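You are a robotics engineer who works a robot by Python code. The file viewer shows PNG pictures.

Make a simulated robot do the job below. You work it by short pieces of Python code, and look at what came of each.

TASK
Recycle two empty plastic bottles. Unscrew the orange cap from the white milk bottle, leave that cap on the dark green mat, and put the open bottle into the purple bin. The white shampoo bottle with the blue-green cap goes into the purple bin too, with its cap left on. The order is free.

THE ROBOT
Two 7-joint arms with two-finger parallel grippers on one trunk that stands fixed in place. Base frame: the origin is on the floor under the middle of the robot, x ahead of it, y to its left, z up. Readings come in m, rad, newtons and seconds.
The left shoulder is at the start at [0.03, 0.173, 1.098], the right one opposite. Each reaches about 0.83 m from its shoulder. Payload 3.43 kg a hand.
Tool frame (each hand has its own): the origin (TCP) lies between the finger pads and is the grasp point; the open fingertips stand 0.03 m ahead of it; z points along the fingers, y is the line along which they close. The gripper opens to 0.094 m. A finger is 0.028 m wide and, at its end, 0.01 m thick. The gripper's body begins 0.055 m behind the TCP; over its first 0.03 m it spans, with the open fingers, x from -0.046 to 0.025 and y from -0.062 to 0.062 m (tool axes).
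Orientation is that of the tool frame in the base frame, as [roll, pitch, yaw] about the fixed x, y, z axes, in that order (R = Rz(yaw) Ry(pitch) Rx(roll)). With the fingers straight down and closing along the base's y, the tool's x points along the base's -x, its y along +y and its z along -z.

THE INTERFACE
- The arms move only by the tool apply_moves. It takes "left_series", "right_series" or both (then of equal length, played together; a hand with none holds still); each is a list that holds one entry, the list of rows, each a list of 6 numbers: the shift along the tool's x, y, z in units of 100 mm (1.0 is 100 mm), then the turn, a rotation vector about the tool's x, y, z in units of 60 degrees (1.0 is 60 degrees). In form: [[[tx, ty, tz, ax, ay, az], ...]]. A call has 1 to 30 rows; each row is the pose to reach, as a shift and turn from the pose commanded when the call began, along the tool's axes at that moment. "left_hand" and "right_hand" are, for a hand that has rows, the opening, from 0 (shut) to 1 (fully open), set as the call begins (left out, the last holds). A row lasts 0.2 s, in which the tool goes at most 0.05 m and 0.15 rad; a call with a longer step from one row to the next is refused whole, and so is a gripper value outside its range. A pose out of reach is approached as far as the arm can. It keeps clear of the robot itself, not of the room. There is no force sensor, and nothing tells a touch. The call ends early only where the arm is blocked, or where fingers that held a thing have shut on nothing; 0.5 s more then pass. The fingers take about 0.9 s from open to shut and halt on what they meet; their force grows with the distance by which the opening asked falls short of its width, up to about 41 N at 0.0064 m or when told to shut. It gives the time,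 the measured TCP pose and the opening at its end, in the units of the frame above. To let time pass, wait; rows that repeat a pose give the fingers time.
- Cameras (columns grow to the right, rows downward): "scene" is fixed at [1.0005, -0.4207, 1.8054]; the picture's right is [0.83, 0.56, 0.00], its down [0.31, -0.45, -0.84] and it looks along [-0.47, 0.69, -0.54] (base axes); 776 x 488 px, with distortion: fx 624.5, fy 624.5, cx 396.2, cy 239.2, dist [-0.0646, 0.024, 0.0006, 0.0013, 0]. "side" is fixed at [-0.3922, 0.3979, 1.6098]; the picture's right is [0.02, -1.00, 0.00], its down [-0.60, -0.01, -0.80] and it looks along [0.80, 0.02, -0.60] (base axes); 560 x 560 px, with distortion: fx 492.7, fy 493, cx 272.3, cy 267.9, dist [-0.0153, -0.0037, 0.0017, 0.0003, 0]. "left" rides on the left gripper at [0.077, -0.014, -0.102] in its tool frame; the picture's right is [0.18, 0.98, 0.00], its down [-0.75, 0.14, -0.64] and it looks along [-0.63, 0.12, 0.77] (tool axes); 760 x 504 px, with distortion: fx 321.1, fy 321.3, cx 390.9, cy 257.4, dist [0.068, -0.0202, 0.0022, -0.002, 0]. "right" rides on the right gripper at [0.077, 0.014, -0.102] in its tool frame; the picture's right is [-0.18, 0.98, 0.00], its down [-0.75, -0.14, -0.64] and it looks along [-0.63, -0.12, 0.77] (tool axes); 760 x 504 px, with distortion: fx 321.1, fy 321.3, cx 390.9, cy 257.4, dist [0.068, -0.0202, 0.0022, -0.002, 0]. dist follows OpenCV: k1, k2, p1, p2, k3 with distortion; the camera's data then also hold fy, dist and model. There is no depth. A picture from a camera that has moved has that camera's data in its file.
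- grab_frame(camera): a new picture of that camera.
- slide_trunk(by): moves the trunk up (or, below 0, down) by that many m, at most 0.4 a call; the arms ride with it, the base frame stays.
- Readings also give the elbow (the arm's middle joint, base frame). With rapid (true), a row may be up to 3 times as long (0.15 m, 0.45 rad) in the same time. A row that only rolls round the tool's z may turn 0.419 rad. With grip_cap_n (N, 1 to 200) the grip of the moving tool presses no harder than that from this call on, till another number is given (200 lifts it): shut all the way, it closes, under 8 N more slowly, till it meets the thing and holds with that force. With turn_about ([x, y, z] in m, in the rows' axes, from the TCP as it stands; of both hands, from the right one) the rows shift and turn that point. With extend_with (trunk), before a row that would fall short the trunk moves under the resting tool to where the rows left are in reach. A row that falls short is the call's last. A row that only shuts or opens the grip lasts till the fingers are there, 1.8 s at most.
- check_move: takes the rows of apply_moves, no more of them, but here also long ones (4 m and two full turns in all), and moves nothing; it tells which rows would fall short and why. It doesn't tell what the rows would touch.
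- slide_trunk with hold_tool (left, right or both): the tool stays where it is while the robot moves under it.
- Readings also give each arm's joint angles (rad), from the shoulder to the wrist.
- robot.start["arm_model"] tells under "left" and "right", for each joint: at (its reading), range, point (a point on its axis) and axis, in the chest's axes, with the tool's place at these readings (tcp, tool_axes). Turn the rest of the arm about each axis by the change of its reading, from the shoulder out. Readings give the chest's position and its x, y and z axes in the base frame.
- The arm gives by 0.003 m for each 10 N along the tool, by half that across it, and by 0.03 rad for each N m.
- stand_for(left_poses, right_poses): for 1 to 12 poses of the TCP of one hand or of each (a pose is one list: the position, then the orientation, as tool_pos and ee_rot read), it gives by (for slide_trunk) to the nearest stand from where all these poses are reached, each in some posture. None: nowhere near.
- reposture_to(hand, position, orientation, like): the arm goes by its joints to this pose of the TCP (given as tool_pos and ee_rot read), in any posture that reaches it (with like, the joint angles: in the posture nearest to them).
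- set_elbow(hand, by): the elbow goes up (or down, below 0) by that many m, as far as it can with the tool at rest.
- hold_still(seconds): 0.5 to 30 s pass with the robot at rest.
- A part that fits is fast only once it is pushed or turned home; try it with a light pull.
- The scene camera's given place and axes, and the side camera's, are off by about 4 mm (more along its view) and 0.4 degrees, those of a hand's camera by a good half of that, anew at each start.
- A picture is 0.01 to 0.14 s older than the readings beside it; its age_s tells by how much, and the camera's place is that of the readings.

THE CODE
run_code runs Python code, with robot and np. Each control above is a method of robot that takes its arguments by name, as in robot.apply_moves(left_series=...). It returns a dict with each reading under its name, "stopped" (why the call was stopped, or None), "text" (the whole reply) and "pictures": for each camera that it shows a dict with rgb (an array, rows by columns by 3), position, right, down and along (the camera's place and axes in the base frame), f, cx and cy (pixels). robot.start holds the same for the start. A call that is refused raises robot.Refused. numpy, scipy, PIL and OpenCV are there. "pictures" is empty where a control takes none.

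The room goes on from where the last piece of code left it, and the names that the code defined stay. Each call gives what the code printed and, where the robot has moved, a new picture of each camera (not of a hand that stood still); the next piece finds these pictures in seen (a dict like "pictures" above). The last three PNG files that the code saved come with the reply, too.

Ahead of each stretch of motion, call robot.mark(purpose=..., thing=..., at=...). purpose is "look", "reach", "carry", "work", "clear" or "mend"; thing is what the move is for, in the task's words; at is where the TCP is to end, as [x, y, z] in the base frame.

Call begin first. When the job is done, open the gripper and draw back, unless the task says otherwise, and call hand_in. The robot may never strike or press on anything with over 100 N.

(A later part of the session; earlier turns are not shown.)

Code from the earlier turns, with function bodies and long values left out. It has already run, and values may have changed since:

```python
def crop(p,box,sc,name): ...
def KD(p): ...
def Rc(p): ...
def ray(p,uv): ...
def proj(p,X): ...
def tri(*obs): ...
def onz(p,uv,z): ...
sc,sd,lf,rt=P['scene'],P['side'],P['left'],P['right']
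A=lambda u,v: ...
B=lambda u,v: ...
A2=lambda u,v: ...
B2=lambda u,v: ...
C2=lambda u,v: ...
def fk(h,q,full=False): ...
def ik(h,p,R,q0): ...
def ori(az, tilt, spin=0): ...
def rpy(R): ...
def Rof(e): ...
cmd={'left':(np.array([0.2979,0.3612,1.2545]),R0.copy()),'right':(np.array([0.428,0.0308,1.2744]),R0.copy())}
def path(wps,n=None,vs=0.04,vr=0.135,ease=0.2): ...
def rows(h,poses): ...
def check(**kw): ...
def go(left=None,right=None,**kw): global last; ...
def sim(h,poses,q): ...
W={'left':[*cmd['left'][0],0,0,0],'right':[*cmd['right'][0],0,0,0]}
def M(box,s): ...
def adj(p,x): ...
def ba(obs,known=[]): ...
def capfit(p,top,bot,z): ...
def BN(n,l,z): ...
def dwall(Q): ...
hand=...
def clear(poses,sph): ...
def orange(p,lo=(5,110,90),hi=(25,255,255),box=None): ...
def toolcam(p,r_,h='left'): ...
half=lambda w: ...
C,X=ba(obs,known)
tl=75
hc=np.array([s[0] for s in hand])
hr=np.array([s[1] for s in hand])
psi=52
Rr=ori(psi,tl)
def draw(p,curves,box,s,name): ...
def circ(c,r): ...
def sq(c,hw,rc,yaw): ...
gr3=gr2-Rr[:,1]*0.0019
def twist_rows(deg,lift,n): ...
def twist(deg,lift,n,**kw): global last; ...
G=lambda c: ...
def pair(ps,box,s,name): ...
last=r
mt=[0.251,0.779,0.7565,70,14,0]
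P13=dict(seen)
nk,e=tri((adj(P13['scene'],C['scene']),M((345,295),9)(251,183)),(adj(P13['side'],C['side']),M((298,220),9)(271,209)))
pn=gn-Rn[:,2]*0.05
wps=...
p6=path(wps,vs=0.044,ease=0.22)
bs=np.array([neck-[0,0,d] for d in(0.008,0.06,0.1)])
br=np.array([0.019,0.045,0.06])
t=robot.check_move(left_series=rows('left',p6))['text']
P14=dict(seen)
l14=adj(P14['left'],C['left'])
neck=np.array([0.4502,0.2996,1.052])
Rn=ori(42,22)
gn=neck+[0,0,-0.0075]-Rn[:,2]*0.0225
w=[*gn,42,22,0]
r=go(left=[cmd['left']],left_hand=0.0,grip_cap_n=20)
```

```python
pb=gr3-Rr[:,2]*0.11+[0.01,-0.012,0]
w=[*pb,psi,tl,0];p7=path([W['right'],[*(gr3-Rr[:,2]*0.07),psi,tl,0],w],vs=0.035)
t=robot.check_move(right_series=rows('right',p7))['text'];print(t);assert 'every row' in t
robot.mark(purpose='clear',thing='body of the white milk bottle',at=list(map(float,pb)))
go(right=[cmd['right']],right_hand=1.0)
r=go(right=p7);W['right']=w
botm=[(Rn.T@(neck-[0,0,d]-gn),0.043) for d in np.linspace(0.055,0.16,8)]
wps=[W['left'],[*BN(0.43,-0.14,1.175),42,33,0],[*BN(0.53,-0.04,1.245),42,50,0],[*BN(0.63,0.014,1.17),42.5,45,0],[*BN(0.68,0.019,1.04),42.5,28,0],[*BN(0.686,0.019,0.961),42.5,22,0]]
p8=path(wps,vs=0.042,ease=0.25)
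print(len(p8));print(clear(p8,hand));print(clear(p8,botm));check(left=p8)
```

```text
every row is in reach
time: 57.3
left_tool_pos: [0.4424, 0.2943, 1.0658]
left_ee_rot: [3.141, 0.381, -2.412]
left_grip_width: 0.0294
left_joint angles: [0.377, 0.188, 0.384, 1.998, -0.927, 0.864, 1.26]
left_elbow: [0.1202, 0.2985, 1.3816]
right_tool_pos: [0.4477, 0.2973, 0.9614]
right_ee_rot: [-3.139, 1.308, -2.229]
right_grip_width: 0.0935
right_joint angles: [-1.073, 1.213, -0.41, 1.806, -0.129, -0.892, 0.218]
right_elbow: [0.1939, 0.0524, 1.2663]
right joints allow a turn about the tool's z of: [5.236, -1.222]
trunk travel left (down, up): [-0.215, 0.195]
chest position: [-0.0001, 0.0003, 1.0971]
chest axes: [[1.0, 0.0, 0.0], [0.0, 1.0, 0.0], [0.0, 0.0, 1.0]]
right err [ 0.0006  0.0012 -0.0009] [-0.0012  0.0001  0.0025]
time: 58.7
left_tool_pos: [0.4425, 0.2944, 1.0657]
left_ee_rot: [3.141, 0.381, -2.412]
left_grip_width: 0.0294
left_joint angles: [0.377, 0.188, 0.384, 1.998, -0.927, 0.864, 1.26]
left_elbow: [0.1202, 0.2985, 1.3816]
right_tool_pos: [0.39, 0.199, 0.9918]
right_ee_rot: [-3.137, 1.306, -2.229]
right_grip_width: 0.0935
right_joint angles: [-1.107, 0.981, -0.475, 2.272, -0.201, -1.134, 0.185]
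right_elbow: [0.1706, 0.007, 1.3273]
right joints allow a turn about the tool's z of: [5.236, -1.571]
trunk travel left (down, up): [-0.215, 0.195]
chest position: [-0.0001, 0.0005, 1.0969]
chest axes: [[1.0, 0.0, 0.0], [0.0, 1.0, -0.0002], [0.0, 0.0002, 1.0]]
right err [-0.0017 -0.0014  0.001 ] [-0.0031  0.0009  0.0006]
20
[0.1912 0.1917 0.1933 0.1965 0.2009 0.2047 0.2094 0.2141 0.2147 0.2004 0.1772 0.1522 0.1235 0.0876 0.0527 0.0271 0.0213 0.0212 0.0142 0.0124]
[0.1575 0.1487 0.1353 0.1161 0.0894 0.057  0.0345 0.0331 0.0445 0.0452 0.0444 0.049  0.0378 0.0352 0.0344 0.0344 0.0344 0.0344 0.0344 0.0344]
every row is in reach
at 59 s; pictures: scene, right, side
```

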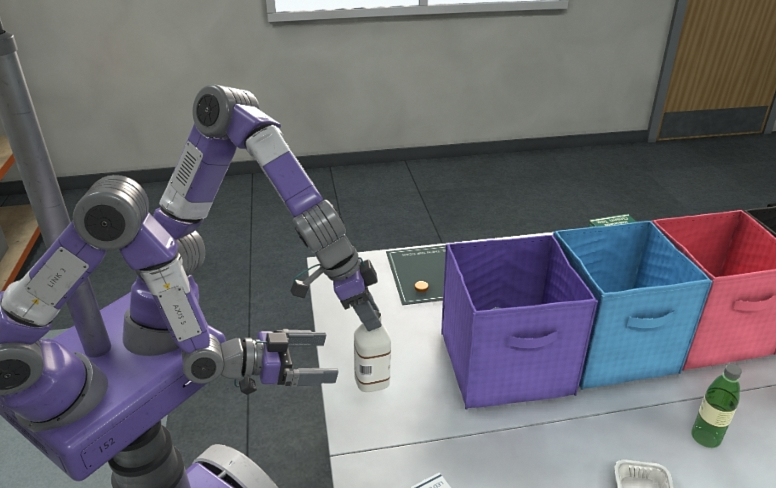

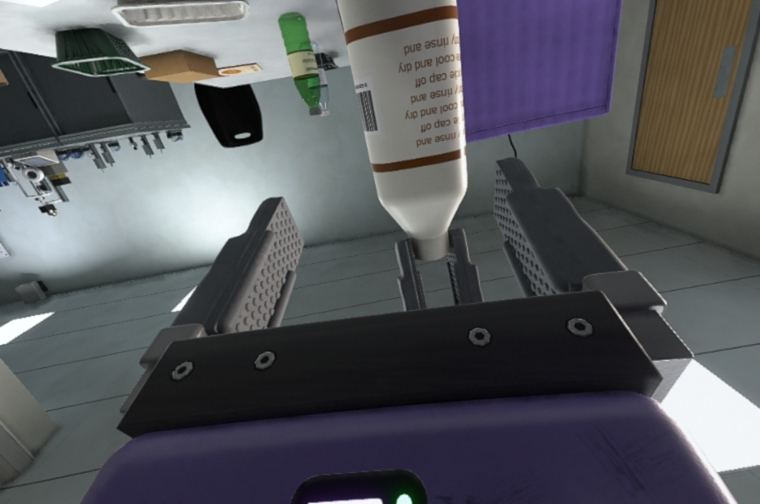

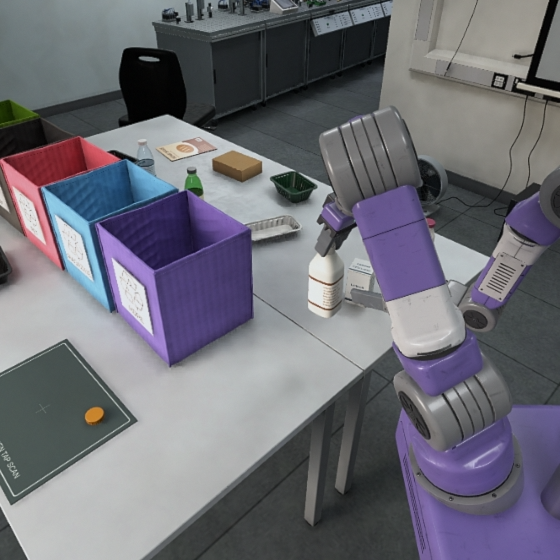

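```python
wps=[W['left'],[*BN(0.425,-0.14,1.18),42,33,0],[*BN(0.525,-0.04,1.248),42,50,0],[*BN(0.63,0.012,1.17),42.5,45,0],[*BN(0.68,0.015,1.04),42.5,28,0],[*BN(0.686,0.015,0.957),42.5,22,0]]
p8=path(wps,vs=0.042,ease=0.28)
print(len(p8),clear(p8,hand).min(),clear(p8,hand[:1]).min(),clear(p8,botm).min())
t=robot.check_move(left_series=rows('left',p8))['text'];print(t);assert 'every row' in t and clear(p8,hand).min()>0.014
robot.mark(purpose='carry',thing='open milk bottle into the purple bin',at=list(map(float,wps[-1][:3])))
r=go(left=p8);W['left']=wps[-1]
```

```text
21 0.01637685318439057 0.01702200699008618 0.03676263133398991
every row is in reach
time: 63.4
left_tool_pos: [0.5231, 0.6496, 0.9569]
left_ee_rot: [3.138, 0.391, -2.401]
left_grip_width: 0.0294
left_joint angles: [0.766, 0.941, 0.152, 0.654, -0.454, 0.949, 0.124]
left_elbow: [0.2348, 0.4087, 1.182]
right_tool_pos: [0.3899, 0.1989, 0.9918]
right_ee_rot: [-3.139, 1.306, -2.229]
right_grip_width: 0.0935
right_joint angles: [-1.107, 0.981, -0.475, 2.272, -0.201, -1.133, 0.185]
right_elbow: [0.1706, 0.007, 1.3273]
left joints allow a turn about the tool's z of: [3.142, -3.142]
trunk travel left (down, up): [-0.215, 0.195]
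chest position: [-0.0002, 0.0002, 1.0968]
chest axes: [[1.0, 0.0, 0.0001], [0.0, 1.0, 0.0001], [-0.0001, -0.0001, 1.0]]
left err [-0.0021  0.0011 -0.0001] [ 0.0072 -0.0029  0.0002]
at 63 s; pictures: scene, left, side
```

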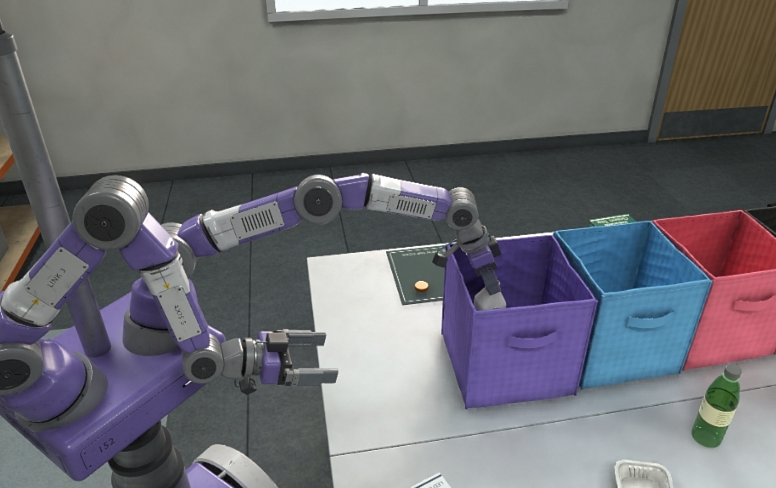

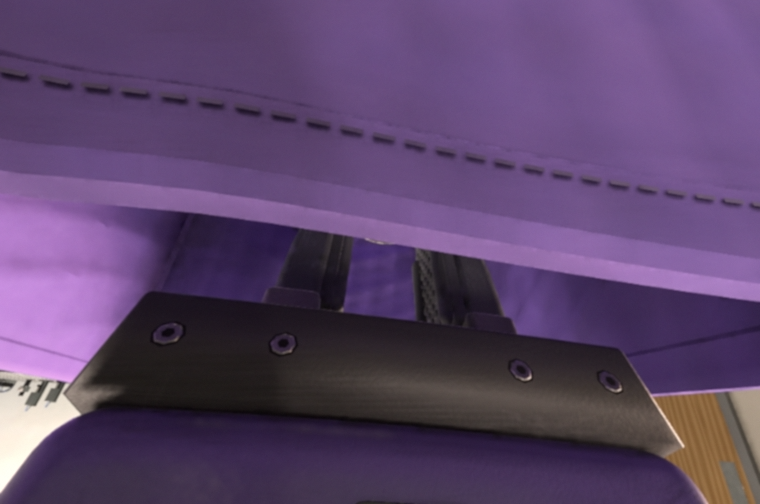

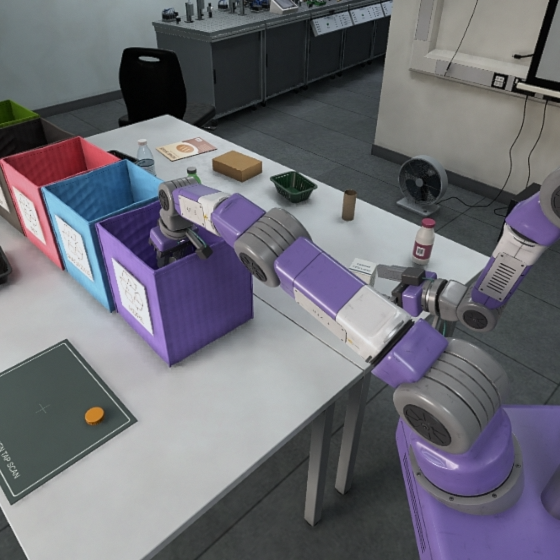

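```python
wps=[W['left'],[*BN(0.668,0.010,1.04),42.5,20,0],[*BN(0.622,-0.015,1.135),42.5,17,0]]
p9=path(wps,vs=0.035)
t=robot.check_move(left_series=rows('left',p9))['text'];print(t,clear(p9,hand));assert 'every row' in t and clear(p9,hand).min()>0.014
robot.mark(purpose='clear',thing='open milk bottle',at=list(map(float,wps[-1][:3])))
go(left=[cmd['left']],left_hand=0.65)
r=go(left=p9,left_hand=0.9);W['left']=wps[-1]
PE={c:G(c) for c in('left','scene','side')}
crop(PE['left'],(220,30,560,310),3.2,'a.png')
pair([sc,PE['scene']],(380,200,776,488),1.8,'b.png')
pair([sd,PE['side']],(0,100,500,520),1.4,'c.png')
```

```text
every row is in reach [0.0183 0.0267 0.031  0.0486 0.0672 0.0842 0.094 ]
time: 64.4
left_tool_pos: [0.5234, 0.6498, 0.9567]
left_ee_rot: [3.139, 0.381, -2.401]
left_grip_width: 0.0613
left_joint angles: [0.764, 0.955, 0.154, 0.627, -0.452, 0.972, 0.117]
left_elbow: [0.236, 0.4086, 1.1829]
right_tool_pos: [0.39, 0.1991, 0.9916]
right_ee_rot: [-3.139, 1.306, -2.229]
right_grip_width: 0.0935
right_joint angles: [-1.107, 0.981, -0.475, 2.272, -0.201, -1.133, 0.185]
right_elbow: [0.1711, 0.008, 1.325]
left joints allow a turn about the tool's z of: [3.142, -3.142]
trunk travel left (down, up): [-0.215, 0.195]
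chest position: [-0.0001, 0.0003, 1.0968]
chest axes: [[1.0, 0.0, 0.0], [0.0, 1.0, 0.0], [0.0, 0.0, 1.0]]
left err [-0.0018  0.0013 -0.0003] [-0.0002  0.0038 -0.0002]
time: 66.5
left_tool_pos: [0.4977, 0.5828, 1.1342]
left_ee_rot: [3.139, 0.298, -2.403]
left_grip_width: 0.0843
left_joint angles: [0.613, 0.635, 0.131, 0.698, -0.436, 1.335, 0.175]
left_elbow: [0.21, 0.3692, 1.2775]
right_tool_pos: [0.39, 0.1991, 0.9916]
right_ee_rot: [-3.139, 1.306, -2.229]
right_grip_width: 0.0935
right_joint angles: [-1.107, 0.981, -0.475, 2.272, -0.201, -1.133, 0.185]
right_elbow: [0.1735, 0.0083, 1.3267]
left joints allow a turn about the tool's z of: [3.316, -2.967]
trunk travel left (down, up): [-0.215, 0.195]
chest position: [-0.0001, 0.0003, 1.0968]
chest axes: [[1.0, 0.0, 0.0], [0.0, 1.0, 0.0], [0.0, 0.0, 1.0]]
left err [-0.0006 -0.0003 -0.0008] [ 0.0027  0.0007 -0.0024]
at 67 s; pictures: scene, left, side, a.png, b.png, c.png
```

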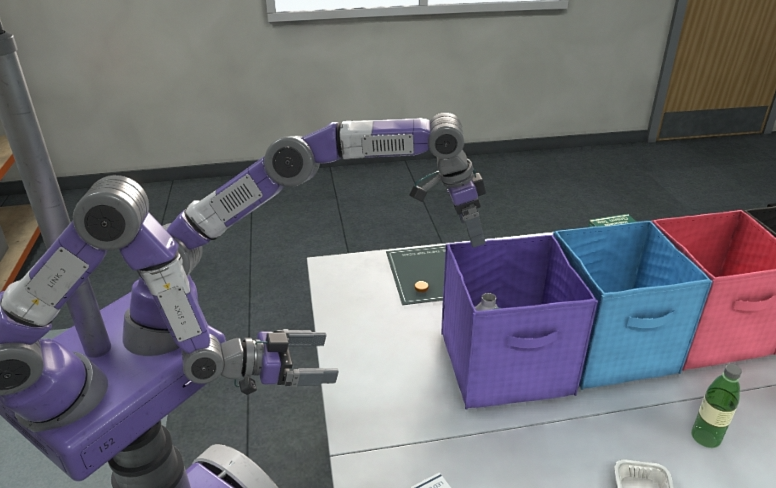

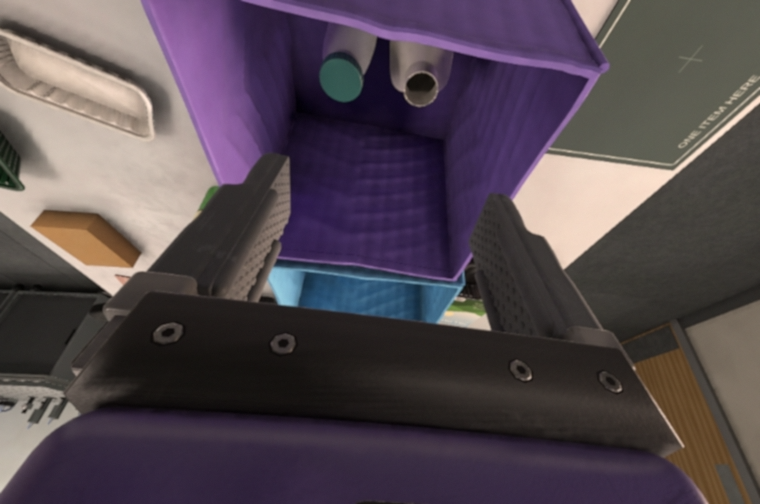

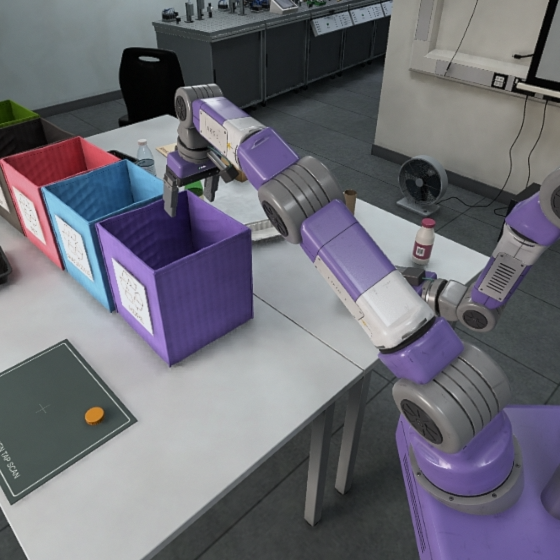

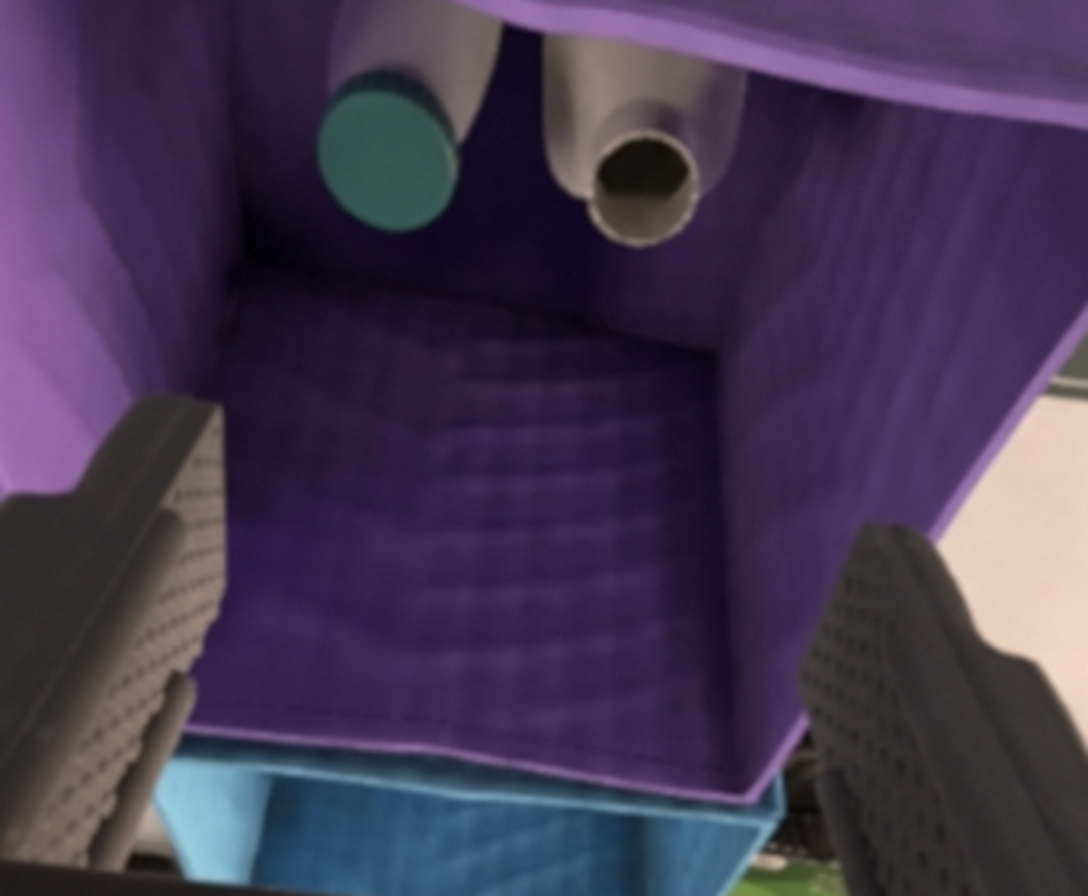

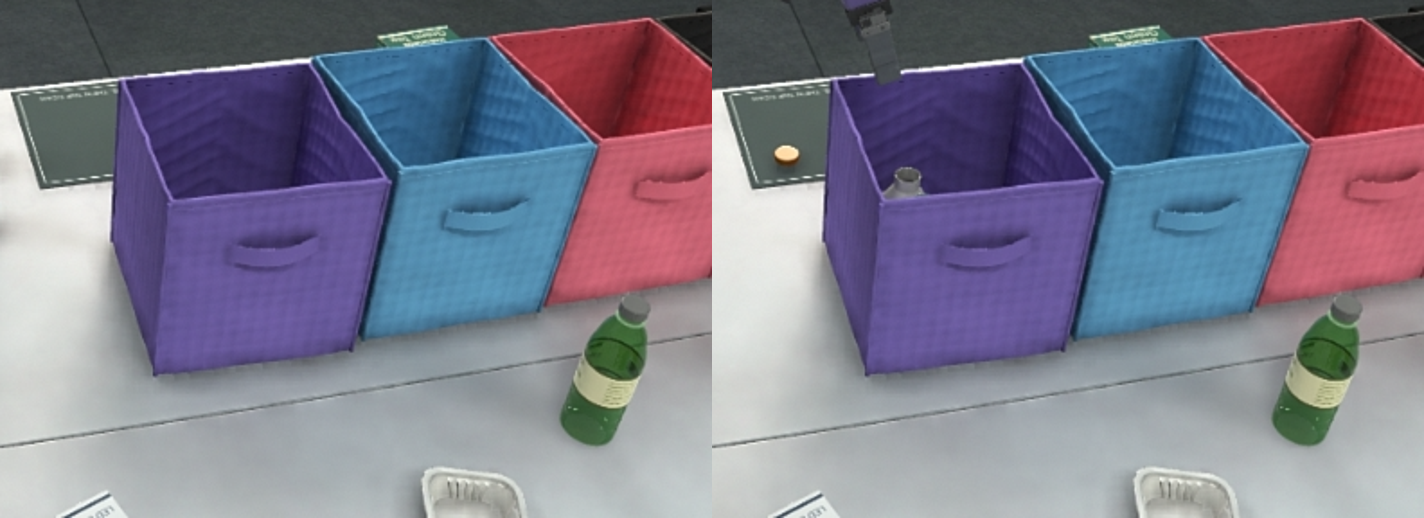

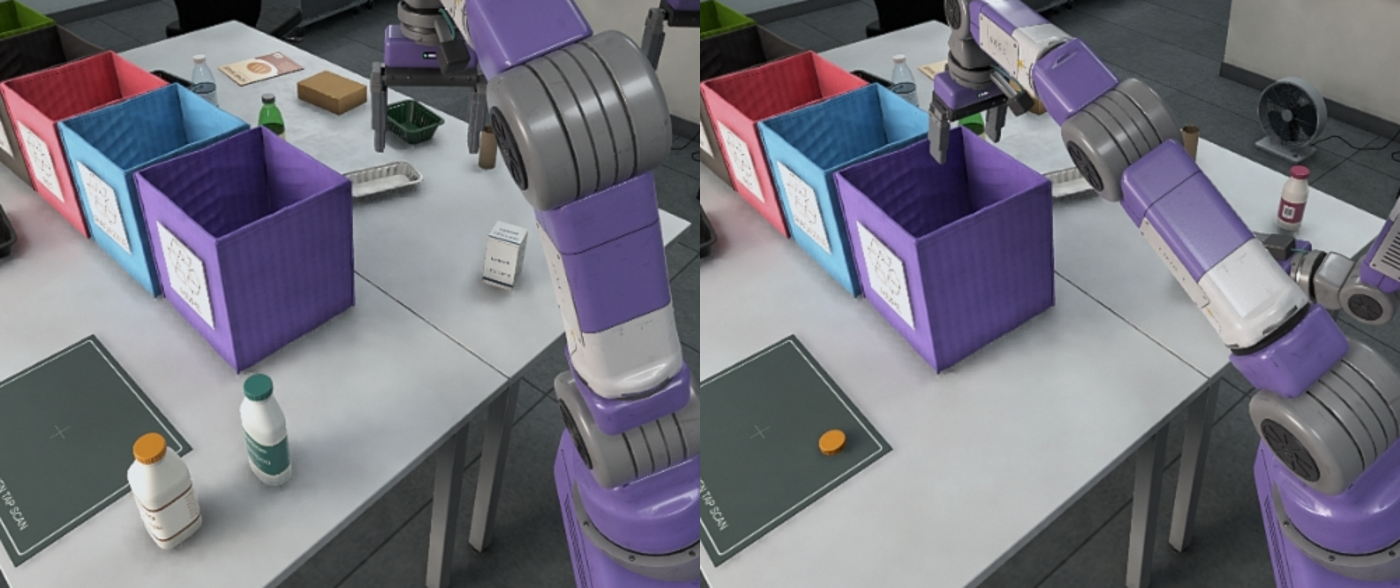

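Request:
hand_in()

```text
Handed in.
```

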